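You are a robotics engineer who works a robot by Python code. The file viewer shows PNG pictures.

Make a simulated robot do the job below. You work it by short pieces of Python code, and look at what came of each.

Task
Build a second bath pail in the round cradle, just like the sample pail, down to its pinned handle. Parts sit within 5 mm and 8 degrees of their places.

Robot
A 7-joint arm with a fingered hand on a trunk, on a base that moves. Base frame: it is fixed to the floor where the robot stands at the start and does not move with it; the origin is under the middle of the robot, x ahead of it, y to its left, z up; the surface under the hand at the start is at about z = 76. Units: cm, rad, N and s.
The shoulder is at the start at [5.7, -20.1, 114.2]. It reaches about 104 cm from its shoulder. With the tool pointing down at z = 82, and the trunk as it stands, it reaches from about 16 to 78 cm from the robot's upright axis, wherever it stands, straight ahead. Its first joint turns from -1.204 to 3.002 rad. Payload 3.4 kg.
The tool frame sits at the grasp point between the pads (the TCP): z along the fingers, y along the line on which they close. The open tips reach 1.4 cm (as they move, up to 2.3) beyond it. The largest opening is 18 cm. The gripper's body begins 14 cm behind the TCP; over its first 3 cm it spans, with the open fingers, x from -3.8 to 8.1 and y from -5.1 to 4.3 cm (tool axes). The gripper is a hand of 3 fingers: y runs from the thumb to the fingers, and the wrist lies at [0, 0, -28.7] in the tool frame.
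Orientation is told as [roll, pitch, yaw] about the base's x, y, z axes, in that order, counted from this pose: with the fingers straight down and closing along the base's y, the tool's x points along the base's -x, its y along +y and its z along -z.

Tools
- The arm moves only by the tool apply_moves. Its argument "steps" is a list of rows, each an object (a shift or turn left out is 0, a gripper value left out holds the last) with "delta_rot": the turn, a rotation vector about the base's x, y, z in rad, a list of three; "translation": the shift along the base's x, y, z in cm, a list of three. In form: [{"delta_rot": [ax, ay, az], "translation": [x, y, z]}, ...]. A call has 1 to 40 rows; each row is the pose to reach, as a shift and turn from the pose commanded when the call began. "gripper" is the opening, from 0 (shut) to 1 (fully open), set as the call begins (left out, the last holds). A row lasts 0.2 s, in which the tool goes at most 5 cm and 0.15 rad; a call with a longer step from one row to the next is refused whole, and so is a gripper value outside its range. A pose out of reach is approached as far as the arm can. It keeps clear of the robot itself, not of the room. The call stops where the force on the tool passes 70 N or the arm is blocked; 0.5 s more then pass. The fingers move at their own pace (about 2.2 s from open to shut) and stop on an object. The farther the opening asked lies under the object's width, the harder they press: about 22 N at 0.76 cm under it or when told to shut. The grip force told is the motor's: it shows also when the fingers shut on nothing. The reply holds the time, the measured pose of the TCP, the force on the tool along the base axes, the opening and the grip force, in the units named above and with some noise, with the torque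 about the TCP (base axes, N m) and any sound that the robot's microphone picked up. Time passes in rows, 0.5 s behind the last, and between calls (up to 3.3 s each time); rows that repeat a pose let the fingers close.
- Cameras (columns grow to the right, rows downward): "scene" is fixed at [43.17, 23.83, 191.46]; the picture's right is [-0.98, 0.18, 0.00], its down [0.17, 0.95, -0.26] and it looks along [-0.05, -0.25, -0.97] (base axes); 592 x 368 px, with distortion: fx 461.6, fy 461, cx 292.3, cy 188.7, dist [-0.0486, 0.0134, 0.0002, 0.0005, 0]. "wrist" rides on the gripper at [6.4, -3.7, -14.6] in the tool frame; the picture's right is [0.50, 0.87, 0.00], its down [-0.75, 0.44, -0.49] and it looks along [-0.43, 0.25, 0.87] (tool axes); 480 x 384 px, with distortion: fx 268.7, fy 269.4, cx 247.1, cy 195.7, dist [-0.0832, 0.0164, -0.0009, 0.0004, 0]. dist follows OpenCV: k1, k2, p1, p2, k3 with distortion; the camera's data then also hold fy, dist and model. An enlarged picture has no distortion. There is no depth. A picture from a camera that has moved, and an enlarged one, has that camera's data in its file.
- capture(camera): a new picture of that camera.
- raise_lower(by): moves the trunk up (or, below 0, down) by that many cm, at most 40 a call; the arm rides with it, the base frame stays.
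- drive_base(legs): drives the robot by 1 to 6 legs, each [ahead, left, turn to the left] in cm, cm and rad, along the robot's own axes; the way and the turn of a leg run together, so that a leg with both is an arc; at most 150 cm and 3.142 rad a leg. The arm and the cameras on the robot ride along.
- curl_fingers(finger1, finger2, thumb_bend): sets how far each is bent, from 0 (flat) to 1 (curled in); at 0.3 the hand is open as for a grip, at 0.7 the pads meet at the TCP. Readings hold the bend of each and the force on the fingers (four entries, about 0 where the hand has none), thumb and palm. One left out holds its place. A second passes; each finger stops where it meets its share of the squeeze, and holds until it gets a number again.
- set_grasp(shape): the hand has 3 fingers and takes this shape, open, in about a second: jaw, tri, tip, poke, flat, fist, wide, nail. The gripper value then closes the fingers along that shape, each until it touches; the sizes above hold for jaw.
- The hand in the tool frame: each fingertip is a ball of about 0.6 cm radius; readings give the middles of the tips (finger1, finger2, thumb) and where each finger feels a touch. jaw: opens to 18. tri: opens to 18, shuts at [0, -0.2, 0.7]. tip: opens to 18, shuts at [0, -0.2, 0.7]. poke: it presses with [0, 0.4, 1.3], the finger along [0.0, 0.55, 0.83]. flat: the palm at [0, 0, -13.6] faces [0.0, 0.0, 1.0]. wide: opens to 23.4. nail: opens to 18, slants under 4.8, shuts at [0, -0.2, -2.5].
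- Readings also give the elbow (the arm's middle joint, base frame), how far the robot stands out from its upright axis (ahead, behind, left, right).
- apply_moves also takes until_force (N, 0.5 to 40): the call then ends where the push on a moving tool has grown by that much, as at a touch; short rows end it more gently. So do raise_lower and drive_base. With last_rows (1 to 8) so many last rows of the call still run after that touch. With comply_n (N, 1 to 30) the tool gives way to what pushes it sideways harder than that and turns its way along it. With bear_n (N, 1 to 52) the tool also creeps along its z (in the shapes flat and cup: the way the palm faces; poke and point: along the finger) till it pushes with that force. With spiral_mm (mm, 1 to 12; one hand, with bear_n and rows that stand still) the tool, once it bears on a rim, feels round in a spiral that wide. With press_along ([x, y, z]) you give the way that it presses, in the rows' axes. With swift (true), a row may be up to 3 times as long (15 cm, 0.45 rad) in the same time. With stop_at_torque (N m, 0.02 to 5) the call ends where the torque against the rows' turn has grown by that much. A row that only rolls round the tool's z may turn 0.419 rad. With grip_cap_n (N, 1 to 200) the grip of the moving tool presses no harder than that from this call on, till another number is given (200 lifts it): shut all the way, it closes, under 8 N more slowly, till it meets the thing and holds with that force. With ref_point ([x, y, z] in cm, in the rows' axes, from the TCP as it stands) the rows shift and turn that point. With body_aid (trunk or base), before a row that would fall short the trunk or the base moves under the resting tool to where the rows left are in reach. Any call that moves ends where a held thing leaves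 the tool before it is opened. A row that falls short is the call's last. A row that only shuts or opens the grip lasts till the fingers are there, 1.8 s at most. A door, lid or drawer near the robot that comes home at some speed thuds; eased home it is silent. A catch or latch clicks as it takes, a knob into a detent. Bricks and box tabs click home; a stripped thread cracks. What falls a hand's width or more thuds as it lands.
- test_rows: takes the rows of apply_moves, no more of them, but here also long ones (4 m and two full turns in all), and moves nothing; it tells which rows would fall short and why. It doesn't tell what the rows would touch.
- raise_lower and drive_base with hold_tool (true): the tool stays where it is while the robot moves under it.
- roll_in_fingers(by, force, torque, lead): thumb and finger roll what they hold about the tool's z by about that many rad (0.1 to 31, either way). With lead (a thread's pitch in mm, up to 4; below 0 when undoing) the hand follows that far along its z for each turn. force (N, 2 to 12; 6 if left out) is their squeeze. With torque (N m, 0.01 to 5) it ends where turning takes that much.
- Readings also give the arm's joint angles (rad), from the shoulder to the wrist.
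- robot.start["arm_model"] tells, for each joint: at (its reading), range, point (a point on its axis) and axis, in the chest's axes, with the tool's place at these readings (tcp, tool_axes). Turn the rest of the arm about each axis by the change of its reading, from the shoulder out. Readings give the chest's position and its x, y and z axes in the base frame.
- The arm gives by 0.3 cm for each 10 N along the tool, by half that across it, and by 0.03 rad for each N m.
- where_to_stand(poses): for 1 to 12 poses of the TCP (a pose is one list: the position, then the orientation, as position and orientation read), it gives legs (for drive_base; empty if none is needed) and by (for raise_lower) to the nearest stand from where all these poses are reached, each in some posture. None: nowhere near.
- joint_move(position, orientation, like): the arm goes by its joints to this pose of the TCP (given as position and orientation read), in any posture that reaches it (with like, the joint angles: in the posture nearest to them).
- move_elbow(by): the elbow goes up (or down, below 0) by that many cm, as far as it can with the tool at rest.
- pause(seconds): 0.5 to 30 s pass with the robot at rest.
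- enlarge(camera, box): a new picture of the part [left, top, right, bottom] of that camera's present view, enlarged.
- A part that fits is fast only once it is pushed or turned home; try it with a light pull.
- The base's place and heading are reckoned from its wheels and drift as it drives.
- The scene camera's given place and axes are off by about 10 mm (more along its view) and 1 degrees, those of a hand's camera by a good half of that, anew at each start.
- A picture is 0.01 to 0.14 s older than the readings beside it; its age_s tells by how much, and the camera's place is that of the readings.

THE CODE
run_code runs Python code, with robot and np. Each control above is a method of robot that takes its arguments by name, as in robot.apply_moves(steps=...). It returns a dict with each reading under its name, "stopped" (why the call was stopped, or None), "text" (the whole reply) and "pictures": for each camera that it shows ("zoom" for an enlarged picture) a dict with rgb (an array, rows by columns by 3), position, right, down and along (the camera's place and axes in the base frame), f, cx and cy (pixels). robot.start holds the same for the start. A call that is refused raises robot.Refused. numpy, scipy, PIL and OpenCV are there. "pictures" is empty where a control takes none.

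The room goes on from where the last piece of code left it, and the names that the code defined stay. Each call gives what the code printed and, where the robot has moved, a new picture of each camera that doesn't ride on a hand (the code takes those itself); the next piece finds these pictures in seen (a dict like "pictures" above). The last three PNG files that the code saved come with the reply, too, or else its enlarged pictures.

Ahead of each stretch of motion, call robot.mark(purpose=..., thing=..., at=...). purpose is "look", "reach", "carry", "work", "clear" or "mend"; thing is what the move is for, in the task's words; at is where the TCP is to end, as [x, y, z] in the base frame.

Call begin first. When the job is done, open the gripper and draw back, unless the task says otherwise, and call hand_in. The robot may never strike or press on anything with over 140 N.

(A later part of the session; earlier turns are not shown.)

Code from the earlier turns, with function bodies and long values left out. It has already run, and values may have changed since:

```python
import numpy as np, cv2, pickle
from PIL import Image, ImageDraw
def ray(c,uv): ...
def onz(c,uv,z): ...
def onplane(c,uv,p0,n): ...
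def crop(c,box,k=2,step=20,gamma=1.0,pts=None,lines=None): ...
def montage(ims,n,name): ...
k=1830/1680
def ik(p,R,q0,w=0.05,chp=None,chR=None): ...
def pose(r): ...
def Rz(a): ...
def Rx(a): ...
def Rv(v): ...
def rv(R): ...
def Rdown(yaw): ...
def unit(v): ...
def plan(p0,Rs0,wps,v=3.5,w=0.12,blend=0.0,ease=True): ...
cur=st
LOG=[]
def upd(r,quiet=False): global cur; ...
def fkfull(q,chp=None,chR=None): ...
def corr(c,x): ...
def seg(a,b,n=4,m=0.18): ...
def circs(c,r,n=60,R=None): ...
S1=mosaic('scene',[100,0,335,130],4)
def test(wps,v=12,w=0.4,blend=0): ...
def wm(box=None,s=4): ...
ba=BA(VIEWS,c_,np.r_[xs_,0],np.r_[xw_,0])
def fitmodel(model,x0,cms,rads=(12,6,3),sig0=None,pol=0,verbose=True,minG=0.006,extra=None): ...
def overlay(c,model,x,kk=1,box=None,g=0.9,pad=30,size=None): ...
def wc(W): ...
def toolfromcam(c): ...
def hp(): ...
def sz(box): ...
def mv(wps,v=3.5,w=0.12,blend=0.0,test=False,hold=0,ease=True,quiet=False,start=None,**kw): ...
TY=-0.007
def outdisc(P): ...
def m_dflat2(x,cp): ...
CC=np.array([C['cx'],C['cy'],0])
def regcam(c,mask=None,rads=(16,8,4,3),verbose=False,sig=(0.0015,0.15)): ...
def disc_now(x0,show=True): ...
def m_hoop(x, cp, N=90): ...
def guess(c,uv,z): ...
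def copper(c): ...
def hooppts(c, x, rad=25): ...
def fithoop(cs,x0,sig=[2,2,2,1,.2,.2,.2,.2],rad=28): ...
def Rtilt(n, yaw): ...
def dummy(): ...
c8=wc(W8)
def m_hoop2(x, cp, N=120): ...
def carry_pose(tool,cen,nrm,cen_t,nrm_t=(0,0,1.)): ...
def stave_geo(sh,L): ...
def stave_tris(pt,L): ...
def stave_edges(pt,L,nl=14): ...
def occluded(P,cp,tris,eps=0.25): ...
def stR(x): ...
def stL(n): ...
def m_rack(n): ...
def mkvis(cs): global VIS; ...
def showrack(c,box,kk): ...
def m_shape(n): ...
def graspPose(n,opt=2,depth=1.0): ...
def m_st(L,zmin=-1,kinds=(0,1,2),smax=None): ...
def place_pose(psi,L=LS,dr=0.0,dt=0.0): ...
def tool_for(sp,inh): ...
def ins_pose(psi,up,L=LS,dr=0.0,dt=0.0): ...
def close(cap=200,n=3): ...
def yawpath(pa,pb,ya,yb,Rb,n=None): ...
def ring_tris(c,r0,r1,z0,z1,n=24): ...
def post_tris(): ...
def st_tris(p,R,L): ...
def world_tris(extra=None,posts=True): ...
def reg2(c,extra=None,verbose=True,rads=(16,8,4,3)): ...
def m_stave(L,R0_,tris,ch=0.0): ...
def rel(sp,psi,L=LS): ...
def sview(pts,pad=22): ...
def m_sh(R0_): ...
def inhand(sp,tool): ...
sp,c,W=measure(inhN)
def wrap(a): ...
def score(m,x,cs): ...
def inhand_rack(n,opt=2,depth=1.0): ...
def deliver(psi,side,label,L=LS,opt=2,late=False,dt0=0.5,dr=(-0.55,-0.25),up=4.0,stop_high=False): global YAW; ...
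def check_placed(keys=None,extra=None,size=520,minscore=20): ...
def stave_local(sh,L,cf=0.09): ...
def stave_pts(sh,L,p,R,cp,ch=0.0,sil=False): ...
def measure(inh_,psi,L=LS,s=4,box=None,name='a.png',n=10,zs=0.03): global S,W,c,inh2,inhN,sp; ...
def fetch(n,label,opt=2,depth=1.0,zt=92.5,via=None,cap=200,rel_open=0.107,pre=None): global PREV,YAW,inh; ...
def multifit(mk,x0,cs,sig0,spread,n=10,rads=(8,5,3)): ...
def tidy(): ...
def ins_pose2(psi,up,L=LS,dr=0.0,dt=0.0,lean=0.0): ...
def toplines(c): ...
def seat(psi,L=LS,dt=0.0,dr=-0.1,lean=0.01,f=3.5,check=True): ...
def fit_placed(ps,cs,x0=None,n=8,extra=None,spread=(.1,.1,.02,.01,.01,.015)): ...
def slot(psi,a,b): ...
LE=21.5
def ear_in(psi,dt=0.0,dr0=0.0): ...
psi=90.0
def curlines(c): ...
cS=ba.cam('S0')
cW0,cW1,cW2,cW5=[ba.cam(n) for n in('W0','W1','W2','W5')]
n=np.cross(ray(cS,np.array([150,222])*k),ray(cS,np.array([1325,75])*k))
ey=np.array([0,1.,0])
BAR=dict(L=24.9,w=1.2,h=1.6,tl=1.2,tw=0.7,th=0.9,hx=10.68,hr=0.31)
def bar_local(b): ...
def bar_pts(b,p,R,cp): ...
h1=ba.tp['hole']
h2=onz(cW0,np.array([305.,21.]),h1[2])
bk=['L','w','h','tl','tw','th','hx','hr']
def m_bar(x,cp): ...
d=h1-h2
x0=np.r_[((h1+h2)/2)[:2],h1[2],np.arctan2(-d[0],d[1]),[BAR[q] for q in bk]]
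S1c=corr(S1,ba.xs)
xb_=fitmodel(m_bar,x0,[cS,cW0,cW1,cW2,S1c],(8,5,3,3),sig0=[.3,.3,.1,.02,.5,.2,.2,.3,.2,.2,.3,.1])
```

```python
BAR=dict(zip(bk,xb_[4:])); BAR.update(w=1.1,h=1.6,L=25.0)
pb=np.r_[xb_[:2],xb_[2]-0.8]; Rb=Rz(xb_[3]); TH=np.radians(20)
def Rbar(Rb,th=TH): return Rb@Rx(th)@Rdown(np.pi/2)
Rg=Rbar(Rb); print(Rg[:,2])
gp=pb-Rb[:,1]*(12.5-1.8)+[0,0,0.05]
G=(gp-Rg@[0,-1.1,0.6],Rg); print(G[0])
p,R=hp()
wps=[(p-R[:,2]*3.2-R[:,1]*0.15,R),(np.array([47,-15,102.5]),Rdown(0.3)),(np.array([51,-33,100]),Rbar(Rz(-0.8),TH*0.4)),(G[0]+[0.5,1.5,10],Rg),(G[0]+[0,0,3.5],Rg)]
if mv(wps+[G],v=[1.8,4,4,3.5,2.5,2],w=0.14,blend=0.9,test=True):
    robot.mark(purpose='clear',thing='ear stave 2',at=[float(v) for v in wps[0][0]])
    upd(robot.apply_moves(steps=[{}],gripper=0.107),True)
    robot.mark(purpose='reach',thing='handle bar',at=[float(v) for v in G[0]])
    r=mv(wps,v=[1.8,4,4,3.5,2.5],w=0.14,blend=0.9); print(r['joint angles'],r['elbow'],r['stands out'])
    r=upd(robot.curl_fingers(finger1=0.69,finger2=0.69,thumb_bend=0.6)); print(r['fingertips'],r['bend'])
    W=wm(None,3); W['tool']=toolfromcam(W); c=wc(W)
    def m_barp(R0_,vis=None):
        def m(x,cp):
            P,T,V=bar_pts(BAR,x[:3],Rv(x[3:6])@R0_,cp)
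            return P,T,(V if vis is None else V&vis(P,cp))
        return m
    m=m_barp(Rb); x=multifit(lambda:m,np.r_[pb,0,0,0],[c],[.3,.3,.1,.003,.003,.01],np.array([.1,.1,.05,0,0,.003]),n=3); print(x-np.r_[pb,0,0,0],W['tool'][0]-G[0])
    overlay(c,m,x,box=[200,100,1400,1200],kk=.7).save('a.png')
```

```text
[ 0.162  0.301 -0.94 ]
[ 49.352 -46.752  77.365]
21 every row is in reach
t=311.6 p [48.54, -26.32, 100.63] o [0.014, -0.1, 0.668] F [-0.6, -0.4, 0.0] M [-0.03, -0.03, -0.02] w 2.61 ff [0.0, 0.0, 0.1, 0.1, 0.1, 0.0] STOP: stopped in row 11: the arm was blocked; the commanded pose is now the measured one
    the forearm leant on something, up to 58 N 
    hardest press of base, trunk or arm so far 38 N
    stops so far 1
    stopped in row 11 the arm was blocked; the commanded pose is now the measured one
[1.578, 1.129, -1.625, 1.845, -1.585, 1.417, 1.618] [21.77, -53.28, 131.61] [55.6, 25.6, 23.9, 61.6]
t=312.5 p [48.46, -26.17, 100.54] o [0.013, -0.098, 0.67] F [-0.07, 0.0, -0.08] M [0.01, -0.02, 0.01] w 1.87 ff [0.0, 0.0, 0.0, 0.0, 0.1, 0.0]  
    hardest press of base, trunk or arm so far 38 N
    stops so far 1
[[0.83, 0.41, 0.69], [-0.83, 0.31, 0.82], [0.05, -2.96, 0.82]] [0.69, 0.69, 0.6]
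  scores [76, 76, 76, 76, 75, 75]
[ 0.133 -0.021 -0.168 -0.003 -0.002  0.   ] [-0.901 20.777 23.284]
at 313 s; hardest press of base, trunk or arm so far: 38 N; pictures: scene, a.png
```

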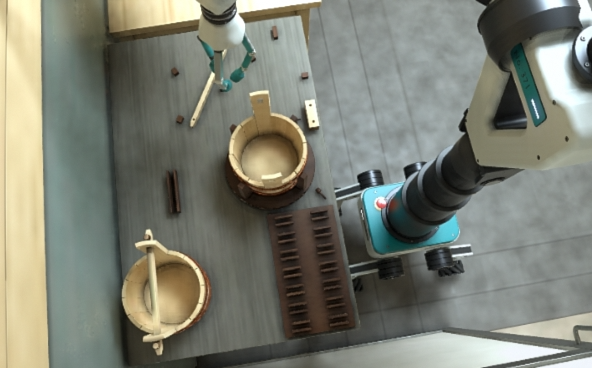

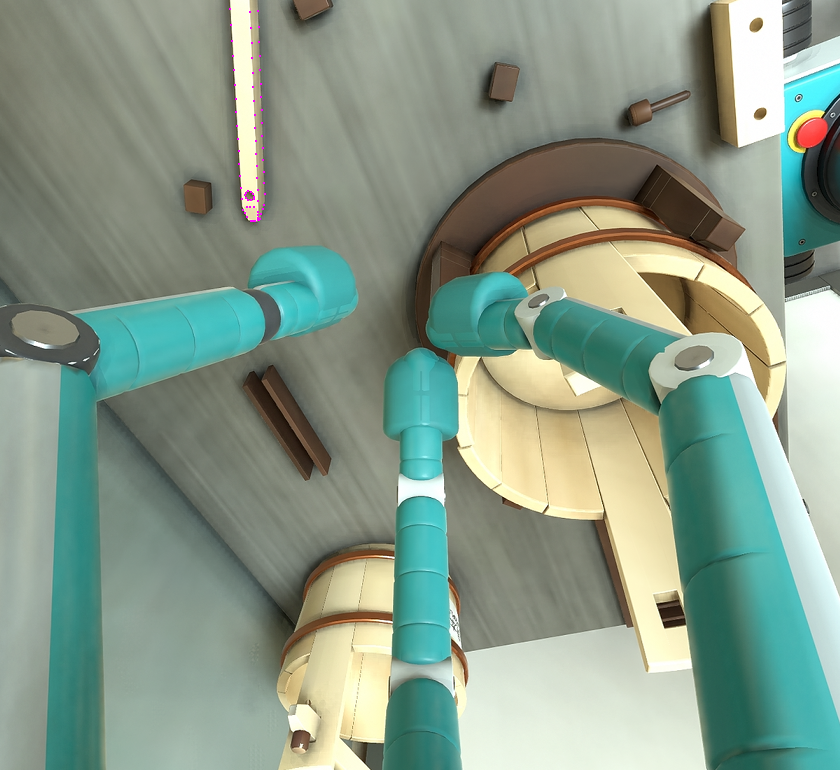

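```python
def armpts(l):
    pts,axs,fe=fkfull(l['joint angles'],np.array(l['chest position']),np.array(l['chest axes']).T); return pts,axs,fe
for l in LOG[-2:]:
    pts,axs,fe=armpts(l); print('now elbow',pts[3].round(1),'axis4',axs[3].round(2),'j5',pts[4].round(1),'fe',fe.round(1),'wrist',pts[5].round(1),l['chest position'])
E=[(armpts(l),l) for l in LOG[:-2]]
E.sort(key=lambda e:-(e[0][0][3][2]-e[0][0][3][1]))
for (pts,axs,fe),l in E[:7]: print(l['clock'],'elbow',pts[3].round(1),'j5',pts[4].round(1),'fe',fe.round(1),l['stands out'])
E.sort(key=lambda e:e[0][2][1])
for (pts,axs,fe),l in E[:5]: print(l['clock'],'elbow',pts[3].round(1),'j5',pts[4].round(1),'fe',fe.round(1),l['stands out'])
print(LOG[-2]['text'])
crop(sz([270,0,592,200]),[0,0,592,373],2,0,0.9).save('a.png')
```

```text
now elbow [ 21.6 -54.  131.4] axis4 [0.05 0.02 1.  ] j5 [ 32.2 -48.9 130.8] fe [ 50.4 -33.1 129.6] wrist [ 46.  -28.1 129.6] [0.58, -0.96, 131.69]
now elbow [ 21.7 -53.7 131.4] axis4 [0.05 0.02 1.  ] j5 [ 32.3 -48.6 130.8] fe [ 50.4 -32.6 129.6] wrist [ 46.  -27.7 129.6] [0.57, -0.74, 131.63]
278.3 elbow [ 21.8 -53.6 131.1] j5 [ 31.5 -47.4 134. ] fe [ 47.  -29.8 139.8] [52.7, 25.6, 23.9, 61.9]
65.8 elbow [ 10.2 -57.7 124. ] j5 [ 21.4 -54.4 122.2] fe [ 41.7 -41.5 119.9] [48.0, 25.6, 23.8, 65.7]
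283.1 elbow [ 21.2 -53.6 128. ] j5 [ 31.1 -47.3 128.6] fe [ 47.2 -29.4 130.6] [52.4, 25.6, 23.9, 61.8]
285.8 elbow [ 21.2 -53.4 126.6] j5 [ 31.2 -47.2 126.3] fe [ 47.6 -29.4 126.7] [52.9, 25.6, 23.9, 61.5]
287.2 elbow [ 21.2 -53.4 126.6] j5 [ 31.2 -47.1 126.3] fe [ 47.5 -29.4 126.7] [52.8, 25.6, 23.9, 61.6]
160.3 elbow [ 19.8 -53.9 123.5] j5 [ 28.8 -46.4 122.4] fe [ 42.6 -26.6 121.6] [48.0, 25.6, 23.9, 61.9]
82.5 elbow [ 25.4 -50.9 126.4] j5 [ 35.5 -45.1 127.4] fe [ 52.3 -27.9 130.1] [57.6, 25.6, 23.9, 59.3]
41.1 elbow [ 38.9 -42.8 106.5] j5 [ 49.8 -47.2 106.2] fe [ 73.8 -49.9 107.1] [83.8, 25.6, 23.9, 54.6]
42.3 elbow [ 38.8 -42.8 106.5] j5 [ 49.8 -47.2 106.2] fe [ 73.8 -49.9 107.1] [83.8, 25.6, 23.9, 54.6]
39.1 elbow [ 38.9 -42.8 108.6] j5 [ 49.9 -47.2 109.1] fe [ 73.8 -49.8 111.7] [83.7, 25.6, 23.9, 54.5]
22.3 elbow [ 10.3 -58.4 113.1] j5 [ 20.9 -57.1 108. ] fe [ 41.  -48.   98.2] [51.4, 25.6, 23.8, 65.6]
18.0 elbow [ 13.1 -57.3 109. ] j5 [ 22.  -56.  101.3] fe [ 38.9 -47.   86.6] [51.5, 25.6, 23.8, 64.5]
clock: 311.6
position: [48.54, -26.32, 100.63]
orientation: [0.014, -0.1, 0.668]
wrist_force: [-0.6, -0.4, 0.0]
moment: [-0.03, -0.03, -0.02]
grip_width: 2.61
finger_force: 0.0
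shape: wide
bend: [0.64, 0.64, 0.64]
finger forces: [0.0, 0.0, 0.1, 0.1, 0.1, 0.0]
fingertips: [[1.67, 0.89, 0.73], [-1.71, 0.91, 0.81], [0.01, -1.89, 0.67]]
joint angles: [1.578, 1.129, -1.625, 1.845, -1.585, 1.417, 1.618]
elbow: [21.77, -53.28, 131.61]
joints allow a turn about the tool's z of: [1.396, -4.538]
the forearm leant on something, up to 58 N
trunk travel left (down, up): [-42.2, 12.0]
robot x, y, heading: [-0.11, -0.15, -0.0]
stands out: [55.6, 25.6, 23.9, 61.6]
chest position: [0.58, -0.96, 131.69]
chest axes: [[0.9999, 0.0016, -0.0114], [-0.0015, 1.0, 0.0055], [0.0114, -0.0055, 0.9999]]
hardest press of base, trunk or arm so far: 38 N
stops so far: 1
stopped in row 11: the arm was blocked; the commanded pose is now the measured one
at 313 s; hardest press of base, trunk or arm so far: 38 N; pictures: a.png
```

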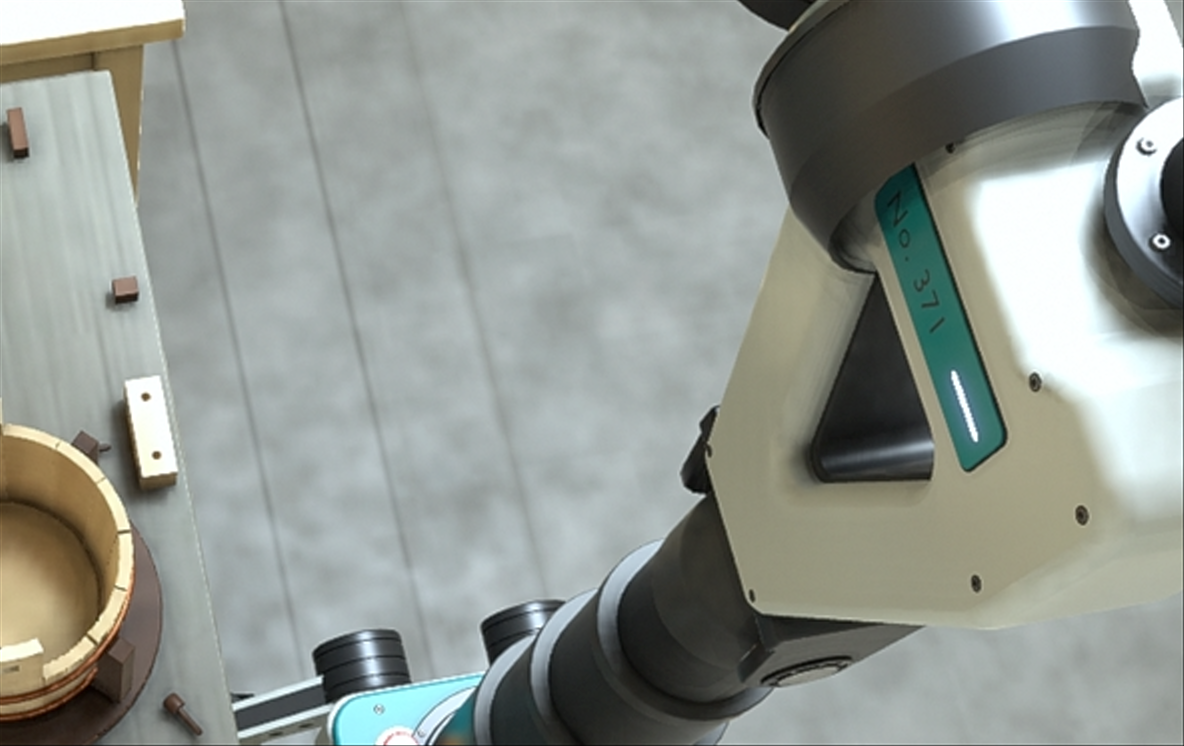

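```python
cr=reg2(c); 
chp=np.array(cur['chest position']); chR=np.array(cur['chest axes']).T
def sim(wps,every=3,q=None,start=None):
    q=np.array(cur['joint angles'] if q is None else q); p0,R0_=start or hp(); chp=np.array(cur['chest position']); chR=np.array(cur['chest axes']).T; out=[]
    ps=plan(p0,R0_,wps,4,0.14,0.8)
    for i,(a,b) in enumerate(ps):
        q,e=ik(a,b,q,chp=chp,chR=chR); pts,axs,fe=fkfull(q,chp,chR)
        if i%every==0 or i==len(ps)-1: print(i,a.round(0),'el',pts[3].round(0),'j5',pts[4].round(0),'fe',fe.round(0),'q',q.round(1),round(e,1))
    return q
Rb2=Rb@Rz(np.pi); Rg=Rbar(Rb2); gp=pb-Rb2[:,1]*(12.5-1.8)+[0,0,0.05]; G=(gp-Rg@[0,-1.1,0.6],Rg); print(G[0],Rg[:,2])
p,R=hp()
wps=[(np.array([51,-19,102.]),Rdown(1.2)),(np.array([57,-17,101]),Rdown(2.3)),(np.array([60.5,-21,96]),Rdown(3.3)),(G[0]+[0.3,1,10],Rg),(G[0]+[0,0,3.5],Rg)]
q=sim(wps+[G]); mv(wps+[G],v=4,w=0.14,blend=0.9,test=True)
print(onz(cW0,np.array([(634,598),(665,576),(688,607),(657,631)],float),77.16).round(1).tolist()); dummy()
```

```text
reg n 98 med 0.53 shift [-0.019  0.077 -0.   ] [0. 0. 0.]
[ 61.626 -28.59   77.365] [-0.162 -0.301 -0.94 ]
0 [ 49. -25. 101.] el [ 23. -53. 131.] j5 [ 33. -48. 131.] fe [ 51. -32. 129.] q [ 1.6  1.1 -1.6  1.8 -1.6  1.4  1.6] 0.0
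3 [ 51. -20. 102.] el [ 29. -48. 132.] j5 [ 39. -42. 132.] fe [ 55. -25. 131.] q [ 1.6  0.9 -1.6  1.7 -1.6  1.5  1.2] 0.0
6 [ 53. -18. 102.] el [ 31. -46. 132.] j5 [ 41. -40. 132.] fe [ 58. -23. 130.] q [ 1.6  0.8 -1.6  1.6 -1.6  1.5  0.8] 0.0
9 [ 55. -18. 101.] el [ 32. -45. 132.] j5 [ 42. -39. 131.] fe [ 60. -22. 130.] q [ 1.6  0.8 -1.6  1.5 -1.6  1.5  0.4] 0.0
12 [ 57. -17. 101.] el [ 33. -43. 131.] j5 [ 44. -38. 131.] fe [ 62. -22. 129.] q [ 1.6  0.7 -1.6  1.5 -1.6  1.5 -0.1] 0.0
15 [ 59. -19.  99.] el [ 33. -44. 131.] j5 [ 44. -39. 130.] fe [ 63. -24. 127.] q [ 1.6  0.7 -1.6  1.4 -1.6  1.5 -0.5] 0.0
18 [ 60. -21.  97.] el [ 33. -43. 130.] j5 [ 44. -40. 128.] fe [ 64. -26. 125.] q [ 1.5  0.7 -1.7  1.3 -1.6  1.4 -1. ] 0.0
21 [ 61. -23.  93.] el [ 35. -41. 129.] j5 [ 46. -38. 126.] fe [ 67. -27. 122.] q [ 1.5  0.6 -1.7  1.2 -1.6  1.5 -1.5] 0.0
24 [ 62. -26.  90.] el [ 36. -38. 127.] j5 [ 48. -36. 124.] fe [ 69. -26. 118.] q [ 1.5  0.5 -1.8  1.  -1.6  1.5 -1.9] 0.0
27 [ 62. -28.  83.] el [ 37. -35. 124.] j5 [ 48. -34. 120.] fe [ 69. -25. 112.] q [ 1.4  0.5 -1.8  0.8 -1.7  1.5 -2.2] 0.0
29 [ 62. -29.  77.] el [ 37. -33. 120.] j5 [ 48. -32. 116.] fe [ 69. -26. 106.] q [ 1.3  0.4 -1.8  0.7 -1.7  1.4 -2.3] 0.0
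30 would fall short: row 24, 25, 26, 27, 28, 29, 30 (row 24: joint 6, 7 at its end (1 is at the shoulder); short by 0.3 cm and 1.239 rad; another posture of the arm reaches the last pose; with body_aid the robot looks for a place from which the rows are in reach)
[[64.4, -30.3, 77.2], [62.8, -29.5, 77.2], [63.6, -28.1, 77.2], [65.3, -28.9, 77.2]]
at 313 s; hardest press of base, trunk or arm so far: 38 N; pictures: scene, z.png
```

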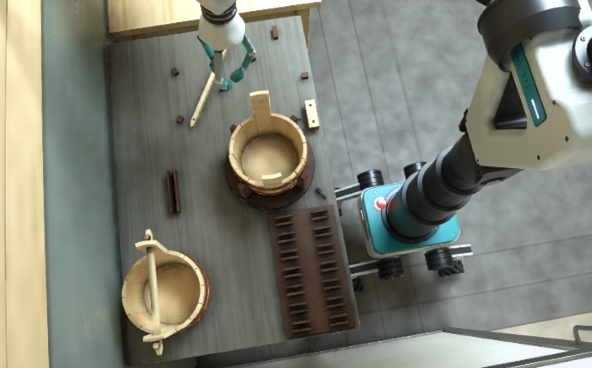

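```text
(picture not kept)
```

```python
def torows(p0,Rs0,poses):
    out=[]; prev=np.zeros(3)
    for a,b in poses:
        v=rv(b@Rs0.T); n=np.linalg.norm(v)
        if n>1e-6:
            alt=v*(1-2*np.pi/n)
            if np.linalg.norm(alt-prev)<np.linalg.norm(v-prev): v=alt
        prev=v; out.append(dict(translation=[float(x) for x in (a-p0)],delta_rot=[float(x) for x in v]))
    return out
gp=pb-Rb2[:,1]*(12.5-1.8)+[0,0,0.18]; G=(gp-Rg@[0,-1.05,0.7],Rg)
wps=[(np.array([51,-19,102.]),Rdown(1.2)),(np.array([57,-17,101]),Rdown(2.3)),(np.array([60.5,-21,96]),Rdown(3.3)),(G[0]+[0.3,1,10],Rg),(G[0]+[0,0,3.5],Rg)]
ok=mv(wps+[G],v=4,w=0.14,blend=0.9,test=True)
if not ok:
    print(mv(wps[:3],v=4,w=0.14,blend=0.9,test=True))
else:
    robot.mark(purpose='mend',thing='handle bar',at=[float(v) for v in G[0]])
    r=mv(wps,v=[3,4,4,3.5,2.5],w=0.14,blend=0.9); print(r['joint angles'],r['elbow'],r['stands out'],r['fingertips'])
    if not r['stopped']:
        W=wm(None,3); W['tool']=toolfromcam(W); c=wc(W)
        m=m_barp(Rb2); x=multifit(lambda:m,np.r_[pb,0,0,0],[c],[.3,.3,.15,.003,.003,.01],np.array([.1,.1,.05,0,0,.003]),n=4); print(x-np.r_[pb,0,0,0],W['tool'][0]-G[0])
        overlay(c,m,x,box=[400,200,1200,1000],kk=.9).save('a.png')
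```

```text
30 every row is in reach
t=319.2 p [61.66, -28.79, 81.22] o [-0.004, -0.345, -2.068] F [-0.4, 0.0, 0.6] M [0.02, 0.05, 0.04] w 1.87 ff [0.0, 0.1, 0.0, 0.1, 0.0, 0.0]  
    the forearm leant on something, up to 29 N 
    hardest press of base, trunk or arm so far 38 N
    stops so far 1
[1.347, 0.471, -1.789, 0.833, -1.73, 1.466, -2.217] [36.87, -34.68, 122.97] [74.4, 25.6, 23.9, 42.6] [[0.83, 0.41, 0.69], [-0.83, 0.31, 0.82], [0.05, -2.96, 0.82]]
  scores [117, 117, 117, 117, 117, 117]
[-0.009 -0.118  0.078 -0.004 -0.001 -0.001] [-0.049 -0.227  3.617]
at 319 s; hardest press of base, trunk or arm so far: 38 N; pictures: scene, a.png
```

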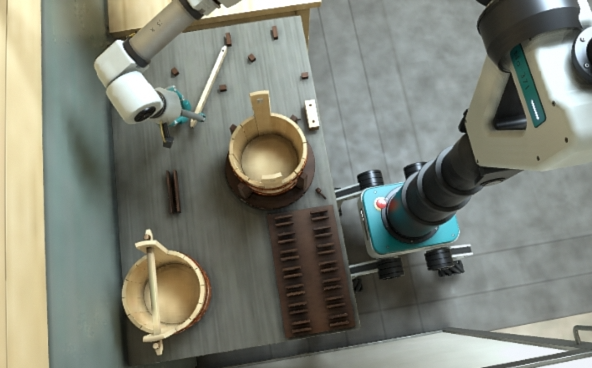

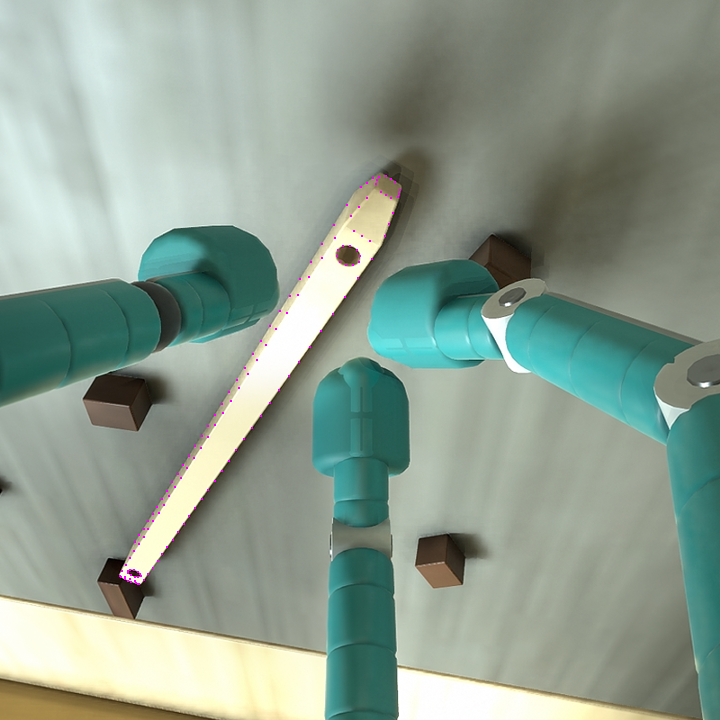

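```python
import inspect
s=robot.capture(camera='scene')['pictures']['scene']; Image.fromarray(s['rgb']).resize((1184,736),Image.LANCZOS).save('a.png')
w_=robot.capture(camera='wrist')['pictures']['wrist']; Image.fromarray(w_['rgb']).resize((960,768),Image.LANCZOS).save('b.png')
print(hp()); print(TH)
```

```text
(array([ 61.549, -28.763,  81.206]), array([[ 0.447,  0.879, -0.169],
       [ 0.827, -0.477, -0.297],
       [-0.341, -0.007, -0.94 ]]))
0.3490658503988659
at 319 s; hardest press of base, trunk or arm so far: 38 N; pictures: a.png, b.png
```

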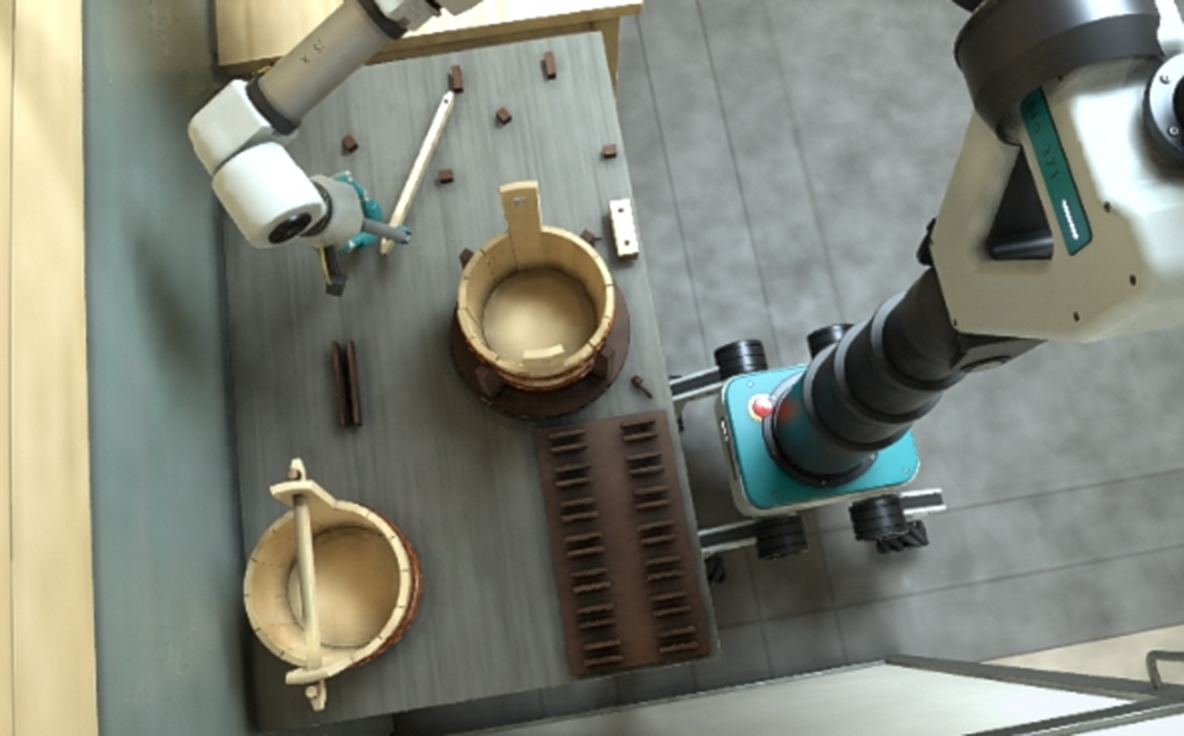

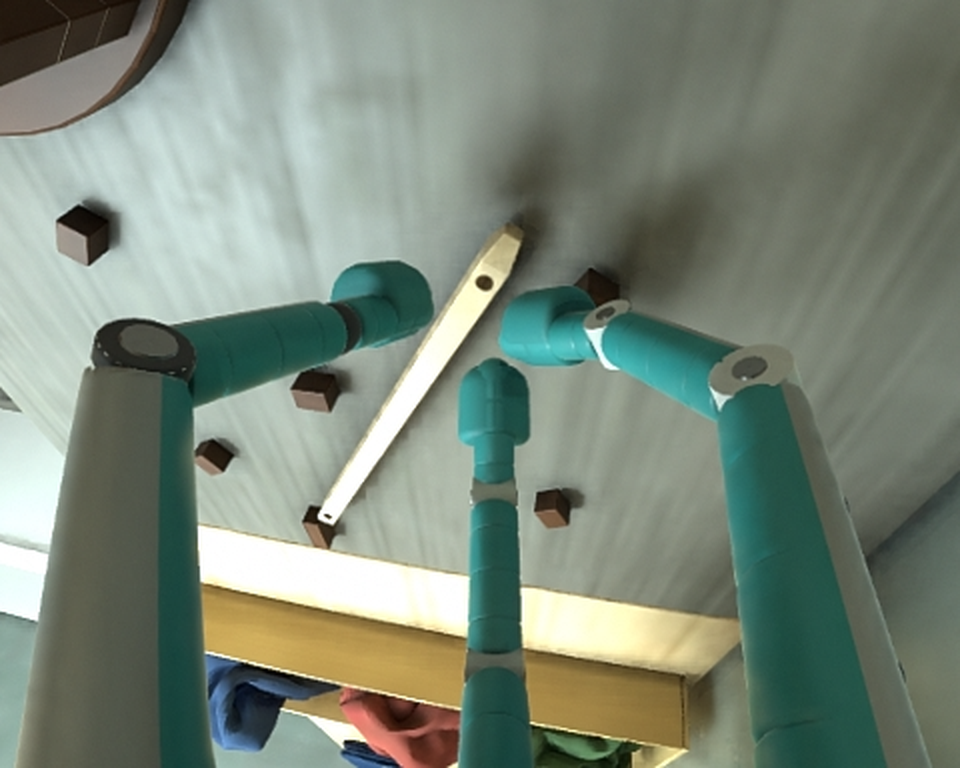

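```python
ab=Rb[:,1]; print(ab)
Gt=(G[0]+np.array([0,-0.12,0.08])+0.28*ab,G[1])
robot.mark(purpose='reach',thing='handle bar',at=[float(v) for v in Gt[0]])
r=mv([Gt],v=1.0,until_force=5)
print(hp()[0]-Gt[0], r['fingertips'])
W=wm([120,60,360,300],4); W['tool']=toolfromcam(W); c=wc(W)
Image.fromarray(W['rgb']).save('a.png'); dummy()
```

```text
[0.474 0.881 0.   ]
t=322.0 p [61.57, -28.28, 77.67] o [0.01, -0.347, -2.065] F [1.4, 0.1, 2.7] M [-0.01, 0.01, 0.01] w 1.97 ff [1.9, 0.1, 0.0, 0.1, 0.2, 0.1]  
    touch [[0.76, 0.31, 1.52], None, None]
    hardest press of base, trunk or arm so far 38 N
    stops so far 1
[-0.208  0.147  0.001] [[0.74, 0.44, 0.74], [-0.83, 0.31, 0.82], [0.05, -2.96, 0.82]]
at 322 s; hardest press of base, trunk or arm so far: 38 N; pictures: scene, a.png, z.png
```

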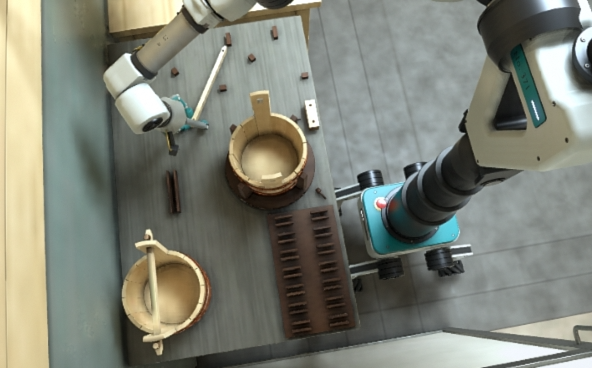

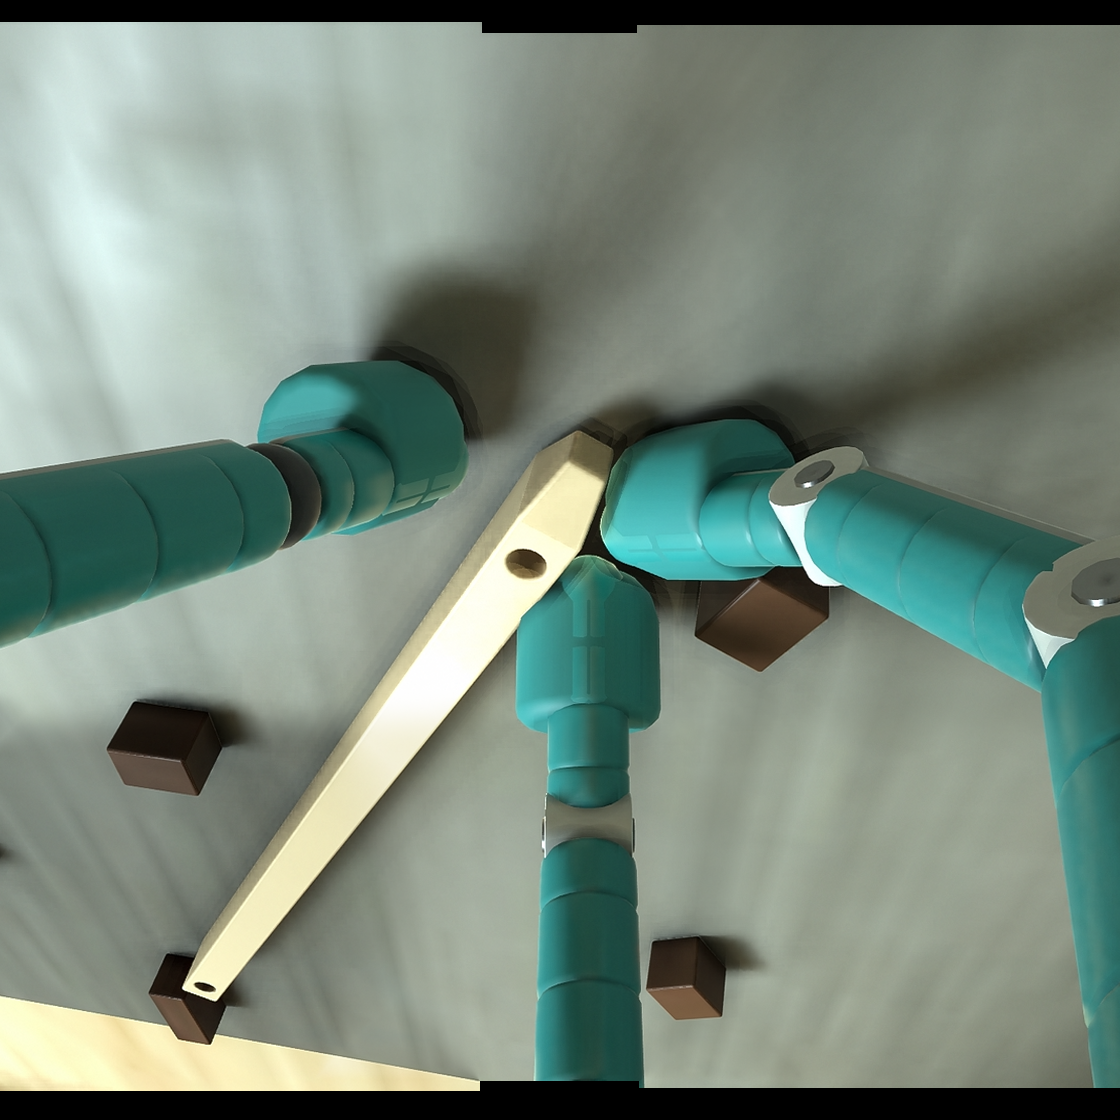

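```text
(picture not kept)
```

```python
def fingermask(c,tips=None):
    return None
def barrel(x,R0,tool):
    R=Rv(x[3:6])@R0; p=x[:3]
    return p,R
tips=np.array(cur['fingertips'])
def visb(P,cp):
    Pl=(P-W['tool'][0])@W['tool'][1]
    return np.ones(len(P),bool)
m=m_barp(Rb)
x0=np.r_[pb+np.array([-0.01,-0.12,0.08]),0,0,0]
x=fitmodel(m,x0,[c],(14,8,4,3),sig0=[.3,.3,.05,.005,.005,.02])
print(x-x0)
p_,R_=barrel(x,Rb,W['tool'])
for t in tips: print(((W['tool'][0]+W['tool'][1]@t)-p_)@R_)
overlay(c,m,x,size=1000).save('a.png'); dummy()
```

```text
n 135 med 0.43;
[-0.025 -0.022 -0.02  -0.004 -0.    -0.   ]
[ 1.257 11.73  -0.053]
[ 1.13  10.226  0.405]
[-2.141 11.042  0.093]
at 322 s; hardest press of base, trunk or arm so far: 38 N; pictures: a.png, z.png
```

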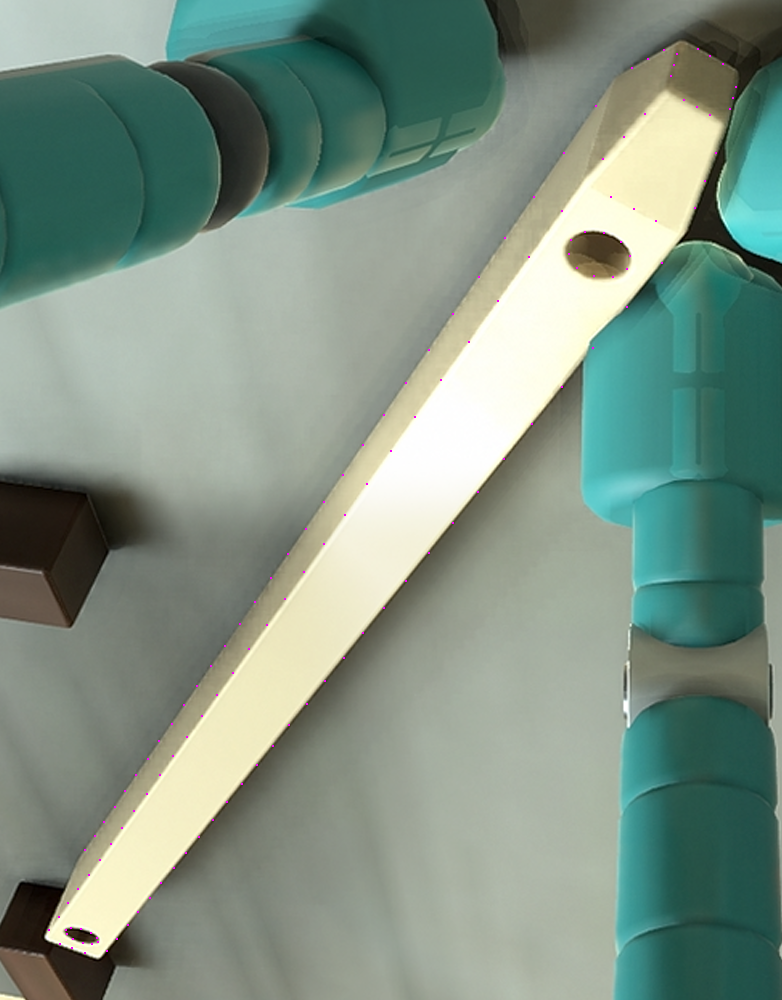

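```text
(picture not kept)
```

```python
sh=-0.25*Rb[:,0]+np.array([0,0,0.04])
rows=[{'translation':[float(v) for v in sh*k]} for k in (0.2,0.5,0.8,1,1,1)]
r=upd(robot.apply_moves(steps=rows,gripper=0.0,grip_cap_n=200))
print(r['fingertips'],r['finger_force'])
W=wm([120,60,360,300],4); W['tool']=toolfromcam(W); c=wc(W)
x1=fitmodel(m,x,[c],(20,14,8,4,3),sig0=[.5,.5,.3,.03,.05,.05])
print(x1-x0)
p_,R_=barrel(x1,Rb,W['tool'])
for t in np.array(cur['fingertips']): print(((W['tool'][0]+W['tool'][1]@t)-p_)@R_)
overlay(c,m,x1,size=1000).save('a.png'); dummy()
```

```text
t=323.7 p [61.54, -28.07, 77.72] o [0.009, -0.349, -2.063] F [0.22, 0.03, -0.14] M [0.0, 0.0, 0.03] w 1.03 ff [0.0, 0.0, 0.1, 0.0, 14.9, 0.1]  
    touch [None, None, [0.01, -1.27, 0.56]]
    hardest press of base, trunk or arm so far 38 N
    stops so far 1
[[0.32, 0.2, 0.72], [-0.44, 0.21, 0.77], [-0.01, -1.69, 0.6]] 15.5
  n 126 med 0.31;
[-0.418  0.137 -0.077  0.037  0.075 -0.019]
[ 0.913 11.407  0.168]
[ 0.92  10.675  0.379]
[-0.983 11.096  0.223]
at 324 s; hardest press of base, trunk or arm so far: 38 N; pictures: scene, a.png, z.png
```

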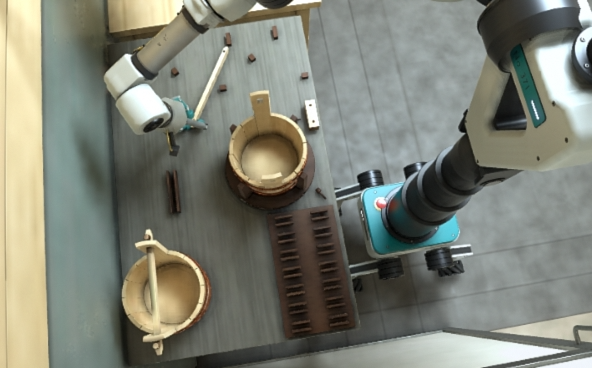

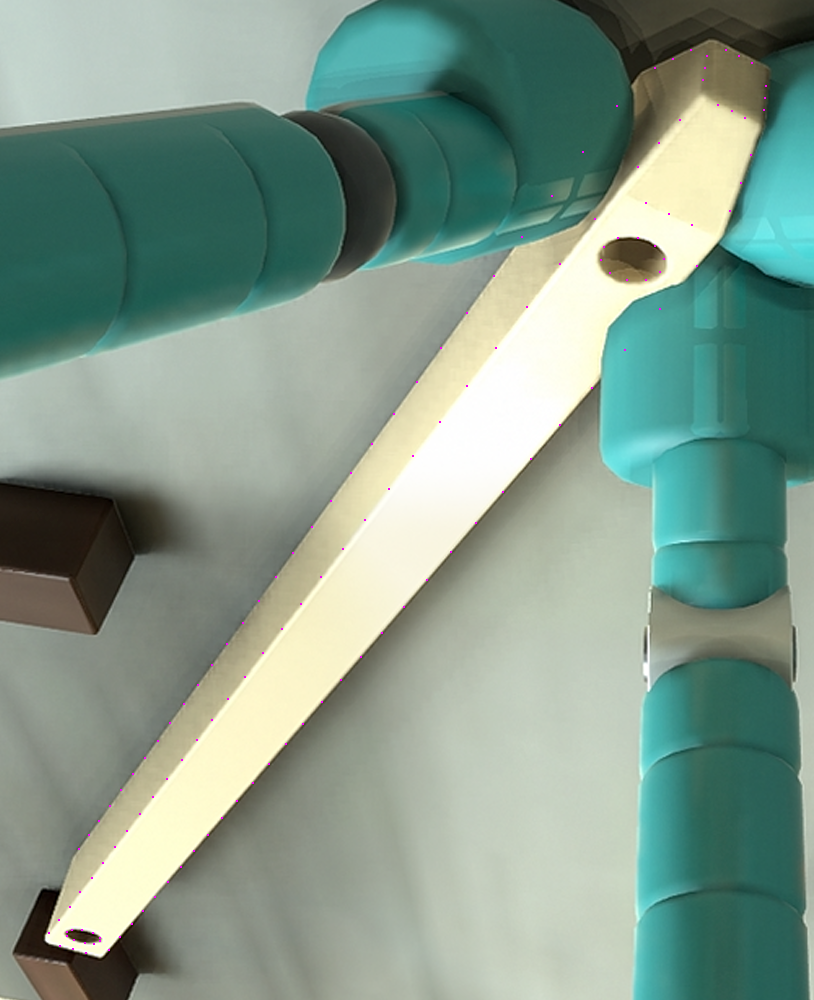

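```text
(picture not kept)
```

```python
s=robot.capture(camera='scene')['pictures']['scene']
for uv in [(200,358),(445,330),(590,345),(360,338),(128,366),(358,328)]:
    print(uv,[onz(s,uv,z).round(0) for z in (0,76,120)])
tool=hp(); inh=inhand((p_,R_),W['tool']); print(inh)
Rt=Rz(TY)
def bartool(ytip,dx=0,dz=0,R=None,inh_=None):
    R=Rt if R is None else R
    cen=np.r_[CC[:2],96.12]+Rt@np.array([dx,ytip+12.5,dz])
    return tool_for((cen,R),inh if inh_ is None else inh_)
T1=bartool(12.0); print(T1)
R0=tool[1]
wps=[(tool[0]+[0,0,6],R0),(np.array([58,-14,94.]),Rv(0.7*rv(T1[1]@R0.T))@R0),(np.array([52,16,97.]),T1[1]),(T1[0]+[2,1,0],T1[1]),T1]
print(test(wps)); sim(wps+[bartool(-12.5)],2)
z=sz([180,280,592,368]); Image.fromarray(z['rgb']).save('a.png'); dummy()
```

```text
(200, 358) [array([82., 35.,  0.]), array([66., 30., 76.]), array([ 58.,  28., 120.])]
(445, 330) [array([-15.,  41.,   0.]), array([ 8., 34., 76.]), array([ 21.,  30., 120.])]
(590, 345) [array([-70.,  57.,   0.]), array([-25.,  44.,  76.]), array([  1.,  36., 120.])]
(360, 338) [array([19., 38.,  0.]), array([28., 33., 76.]), array([ 34.,  29., 120.])]
(128, 366) [array([110.,  32.,   0.]), array([83., 29., 76.]), array([ 68.,  27., 120.])]
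(358, 328) [array([19., 34.,  0.]), array([28., 30., 76.]), array([ 34.,  28., 120.])]
(array([-10.363,  -0.972,   4.654]), array([[ 0.01 ,  0.941, -0.339],
       [ 0.996,  0.022,  0.09 ],
       [ 0.092, -0.338, -0.937]]))
(array([43.65 , 23.116, 97.053]), array([[ 0.016,  0.996,  0.089],
       [ 0.941,  0.015, -0.339],
       [-0.339,  0.09 , -0.937]]))
(11, 'would fall short: row 3, 4, 5, 6, 7, 8, 9, 10, 11 (row 3: joint 7 at its end (1 is at the shoulder); short by 0.5 cm and 0.192 rad; another posture of the arm reaches the last pose; with body_aid the robot looks for a place from which the rows are in reach)')
0 [ 61. -28.  80.] el [ 37. -34. 122.] j5 [ 48. -33. 117.] fe [ 69. -25. 108.] q [ 1.3  0.4 -1.8  0.8 -1.7  1.4 -2.2] 0.0
2 [ 61. -25.  86.] el [ 37. -36. 126.] j5 [ 48. -33. 122.] fe [ 68. -21. 114.] q [ 1.4  0.5 -1.8  1.  -1.7  1.5 -2.1] 0.0
4 [ 59. -19.  91.] el [ 38. -35. 128.] j5 [ 48. -29. 125.] fe [ 65. -13. 119.] q [ 1.5  0.5 -1.8  1.2 -1.8  1.6 -2.1] 0.0
6 [ 58. -12.  94.] el [ 39. -32. 130.] j5 [ 48. -25. 128.] fe [ 62.  -6. 123.] q [ 1.6  0.4 -1.8  1.3 -1.8  1.6 -2.1] 0.0
8 [56. -4. 95.] el [ 40. -26. 130.] j5 [ 49. -18. 128.] fe [ 61.   3. 123.] q [ 1.6  0.2 -1.8  1.3 -1.7  1.7 -2. ] 0.0
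10 [54.  4. 96.] el [ 41. -19. 130.] j5 [ 49. -11. 128.] fe [ 59.  11. 124.] q [ 1.5  0.1 -1.7  1.2 -1.7  1.7 -1.9] 0.0
12 [53. 11. 97.] el [ 40. -12. 130.] j5 [ 47.  -3. 128.] fe [ 57.  19. 125.] q [ 1.5 -0.1 -1.7  1.  -1.7  1.7 -1.9] 0.0
14 [50. 19. 97.] el [ 38.  -6. 130.] j5 [ 45.   4. 128.] fe [ 54.  26. 125.] q [ 1.5 -0.3 -1.7  0.9 -1.7  1.7 -1.9] 0.0
16 [45. 23. 97.] el [ 36.  -2. 128.] j5 [ 42.   8. 127.] fe [ 49.  31. 125.] q [ 1.5 -0.4 -1.7  0.9 -1.8  1.8 -1.9] 0.0
18 [44. 17. 97.] el [ 39.  -9. 128.] j5 [ 44.   2. 127.] fe [ 48.  25. 125.] q [ 1.5 -0.2 -1.7  1.2 -1.8  1.8 -1.7] 0.0
20 [44.  9. 97.] el [ 41. -17. 129.] j5 [ 45.  -6. 127.] fe [ 48.  18. 125.] q [ 1.5  0.  -1.7  1.5 -1.8  1.8 -1.7] 0.0
22 [43.  1. 97.] el [ 41. -25. 129.] j5 [ 45. -14. 128.] fe [ 47.  10. 125.] q [ 1.5  0.2 -1.7  1.7 -1.8  1.8 -1.7] 0.0
23 [43. -1. 97.] el [ 40. -27. 129.] j5 [ 45. -16. 128.] fe [ 47.   8. 125.] q [ 1.5  0.3 -1.7  1.7 -1.8  1.8 -1.7] 0.0
at 324 s; hardest press of base, trunk or arm so far: 38 N; pictures: scene, a.png, z.png
```

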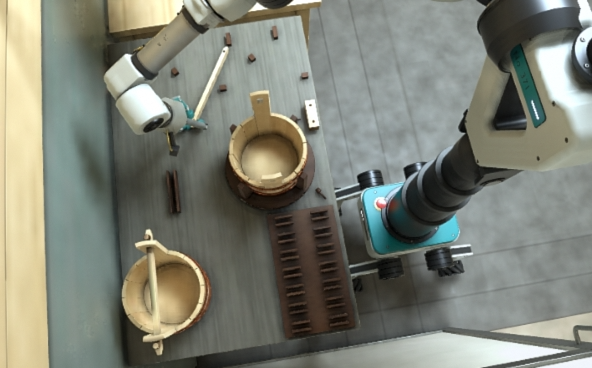

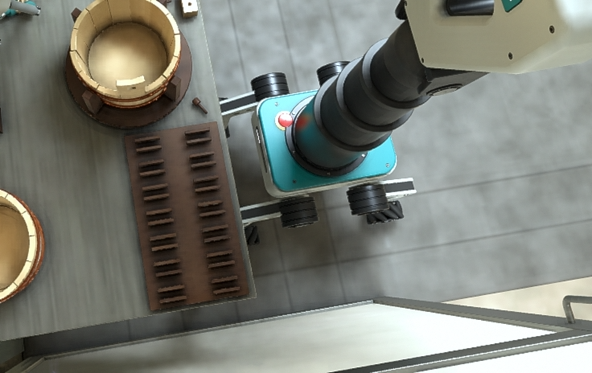

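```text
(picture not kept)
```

```python
print(robot.start['arm_model'])
print(cur['joint angles'],cur["joints allow a turn about the tool's z of"])
p0,Rs0=pose(cur); ps=plan(p0,Rs0,wps,4,0.14,0.8,False); rows=torows(p0,Rs0,ps)
for r_ in rows: print(np.round(r_['translation'],1),np.round(r_['delta_rot'],2))
print(robot.test_rows(steps=rows)['text'])
z=sz([150,300,470,368]); z2=sz([400,290,592,368]); montage([Image.fromarray(z['rgb']).resize((1184,int(1184*z['rgb'].shape[0]/z['rgb'].shape[1]))),Image.fromarray(z2['rgb']).resize((1184,int(1184*z2['rgb'].shape[0]/z2['rgb'].shape[1])))],1,'a.png'); print(z['rgb'].shape,z2['rgb'].shape); dummy()
```

```text
{'at': [1.9806, 0.76271, -1.30271, 1.64689, -1.31092, 2.01149, 2.54068], 'range': [[-1.15192, 2.96706], [-0.40143, 2.56563], [-2.56563, 2.56563], [0.03491, 2.51327], [-2.86234, 2.86234], [-2.00713, 2.00713], [-3.00197, 3.00197]], 'point': [[1.57, -12.12, 0.07], [1.56, -19.62, 0.1], [9.2, -27.58, 3.49], [28.64, -43.92, 13.03], [36.02, -37.44, 19.59], [41.52, -15.59, 30.52], [42.24, -15.63, 25.07]], 'axis': [[-0.0005, -1.0, 0.0042], [0.4019, -0.004, -0.9157], [0.6617, -0.69, 0.2935], [-0.5552, -0.1878, 0.8102], [0.4522, 0.7494, 0.4836], [-0.8173, 0.5653, -0.1119], [0.1302, -0.008, -0.9915]], 'slides': [False, False, False, False, False, False, False], 'tcp': [45.26, -15.82, 2.05], 'tool_axes': [[-0.9915, -0.0002, -0.1302], [0.0009, 1.0, -0.0079], [0.1302, -0.008, -0.9915]]}
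[1.295, 0.429, -1.798, 0.771, -1.747, 1.41, -2.218] [5.236, -0.698]
[-0.  -0.   0.4] [0.02 0.01 0.13]
[-0.  -0.   0.8] [0.05 0.03 0.27]
[-0.1 -0.   1.2] [0.07 0.04 0.4 ]
[-0.1 -0.   1.5] [0.09 0.06 0.53]
[-0.1 -0.   1.9] [0.12 0.07 0.67]
[-0.1 -0.   2.3] [0.14 0.09 0.8 ]
[-0.1 -0.   2.7] [0.16 0.1  0.93]
[-0.1 -0.   3.1] [0.19 0.12 1.07]
[-0.2 -0.   3.5] [0.21 0.13 1.2 ]
[-0.2 -0.   3.8] [0.23 0.15 1.33]
[-0.2 -0.   4.2] [0.25 0.16 1.47]
[-0.2 -0.   4.6] [0.28 0.18 1.6 ]
[-0.2 -0.   5. ] [0.3  0.19 1.73]
[-0.3 -0.   5.4] [0.32 0.21 1.87]
[-0.4  0.3  6. ] [0.34 0.22 1.99]
[-0.8  2.2  7.5] [0.34 0.23 2.09]
[-1.5  5.2  9.8] [0.32 0.24 2.17]
[-2.2  8.3 12. ] [0.3  0.26 2.25]
[-2.9 11.4 14.3] [0.28 0.27 2.32]
[-3.6 14.7 16. ] [0.26 0.28 2.38]
[-4.4 18.4 16.7] [0.25 0.28 2.41]
[-5.2 22.2 17.1] [0.25 0.29 2.43]
[-5.9 26.  17.5] [0.24 0.29 2.45]
[-6.7 29.7 17.8] [0.24 0.29 2.47]
[-7.4 33.5 18.2] [0.23 0.3  2.49]
[-8.2 37.3 18.6] [0.22 0.3  2.51]
[-9.  41.1 19. ] [0.22 0.3  2.52]
[-10.3  44.7  19.2] [0.21 0.3  2.54]
[-12.5  47.8  19.3] [0.21 0.3  2.54]
[-14.9  50.6  19.3] [0.21 0.3  2.54]
[-17.9  51.2  19.3] [0.21 0.3  2.54]
would fall short: row 8, 9, 10, 11, 12, 13, 14, 15, 16, 17, 18, 19, 20, 21, 22, 23, 24, 25, 26, 27, 28, 29, 30, 31 (row 8: joint 7 at its end (1 is at the shoulder); short by 0.3 cm and 0.14 rad; another posture of the arm reaches the last pose; with body_aid the robot looks for a place from which the rows are in reach)
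fingertips at the last pose, as now bent (base frame): [[43.4, 23.0, 96.2], [44.0, 23.3, 96.2], [44.5, 21.5, 96.4]]
(373, 592, 3) (373, 592, 3)
at 324 s; hardest press of base, trunk or arm so far: 38 N; pictures: scene, a.png, z.png
```

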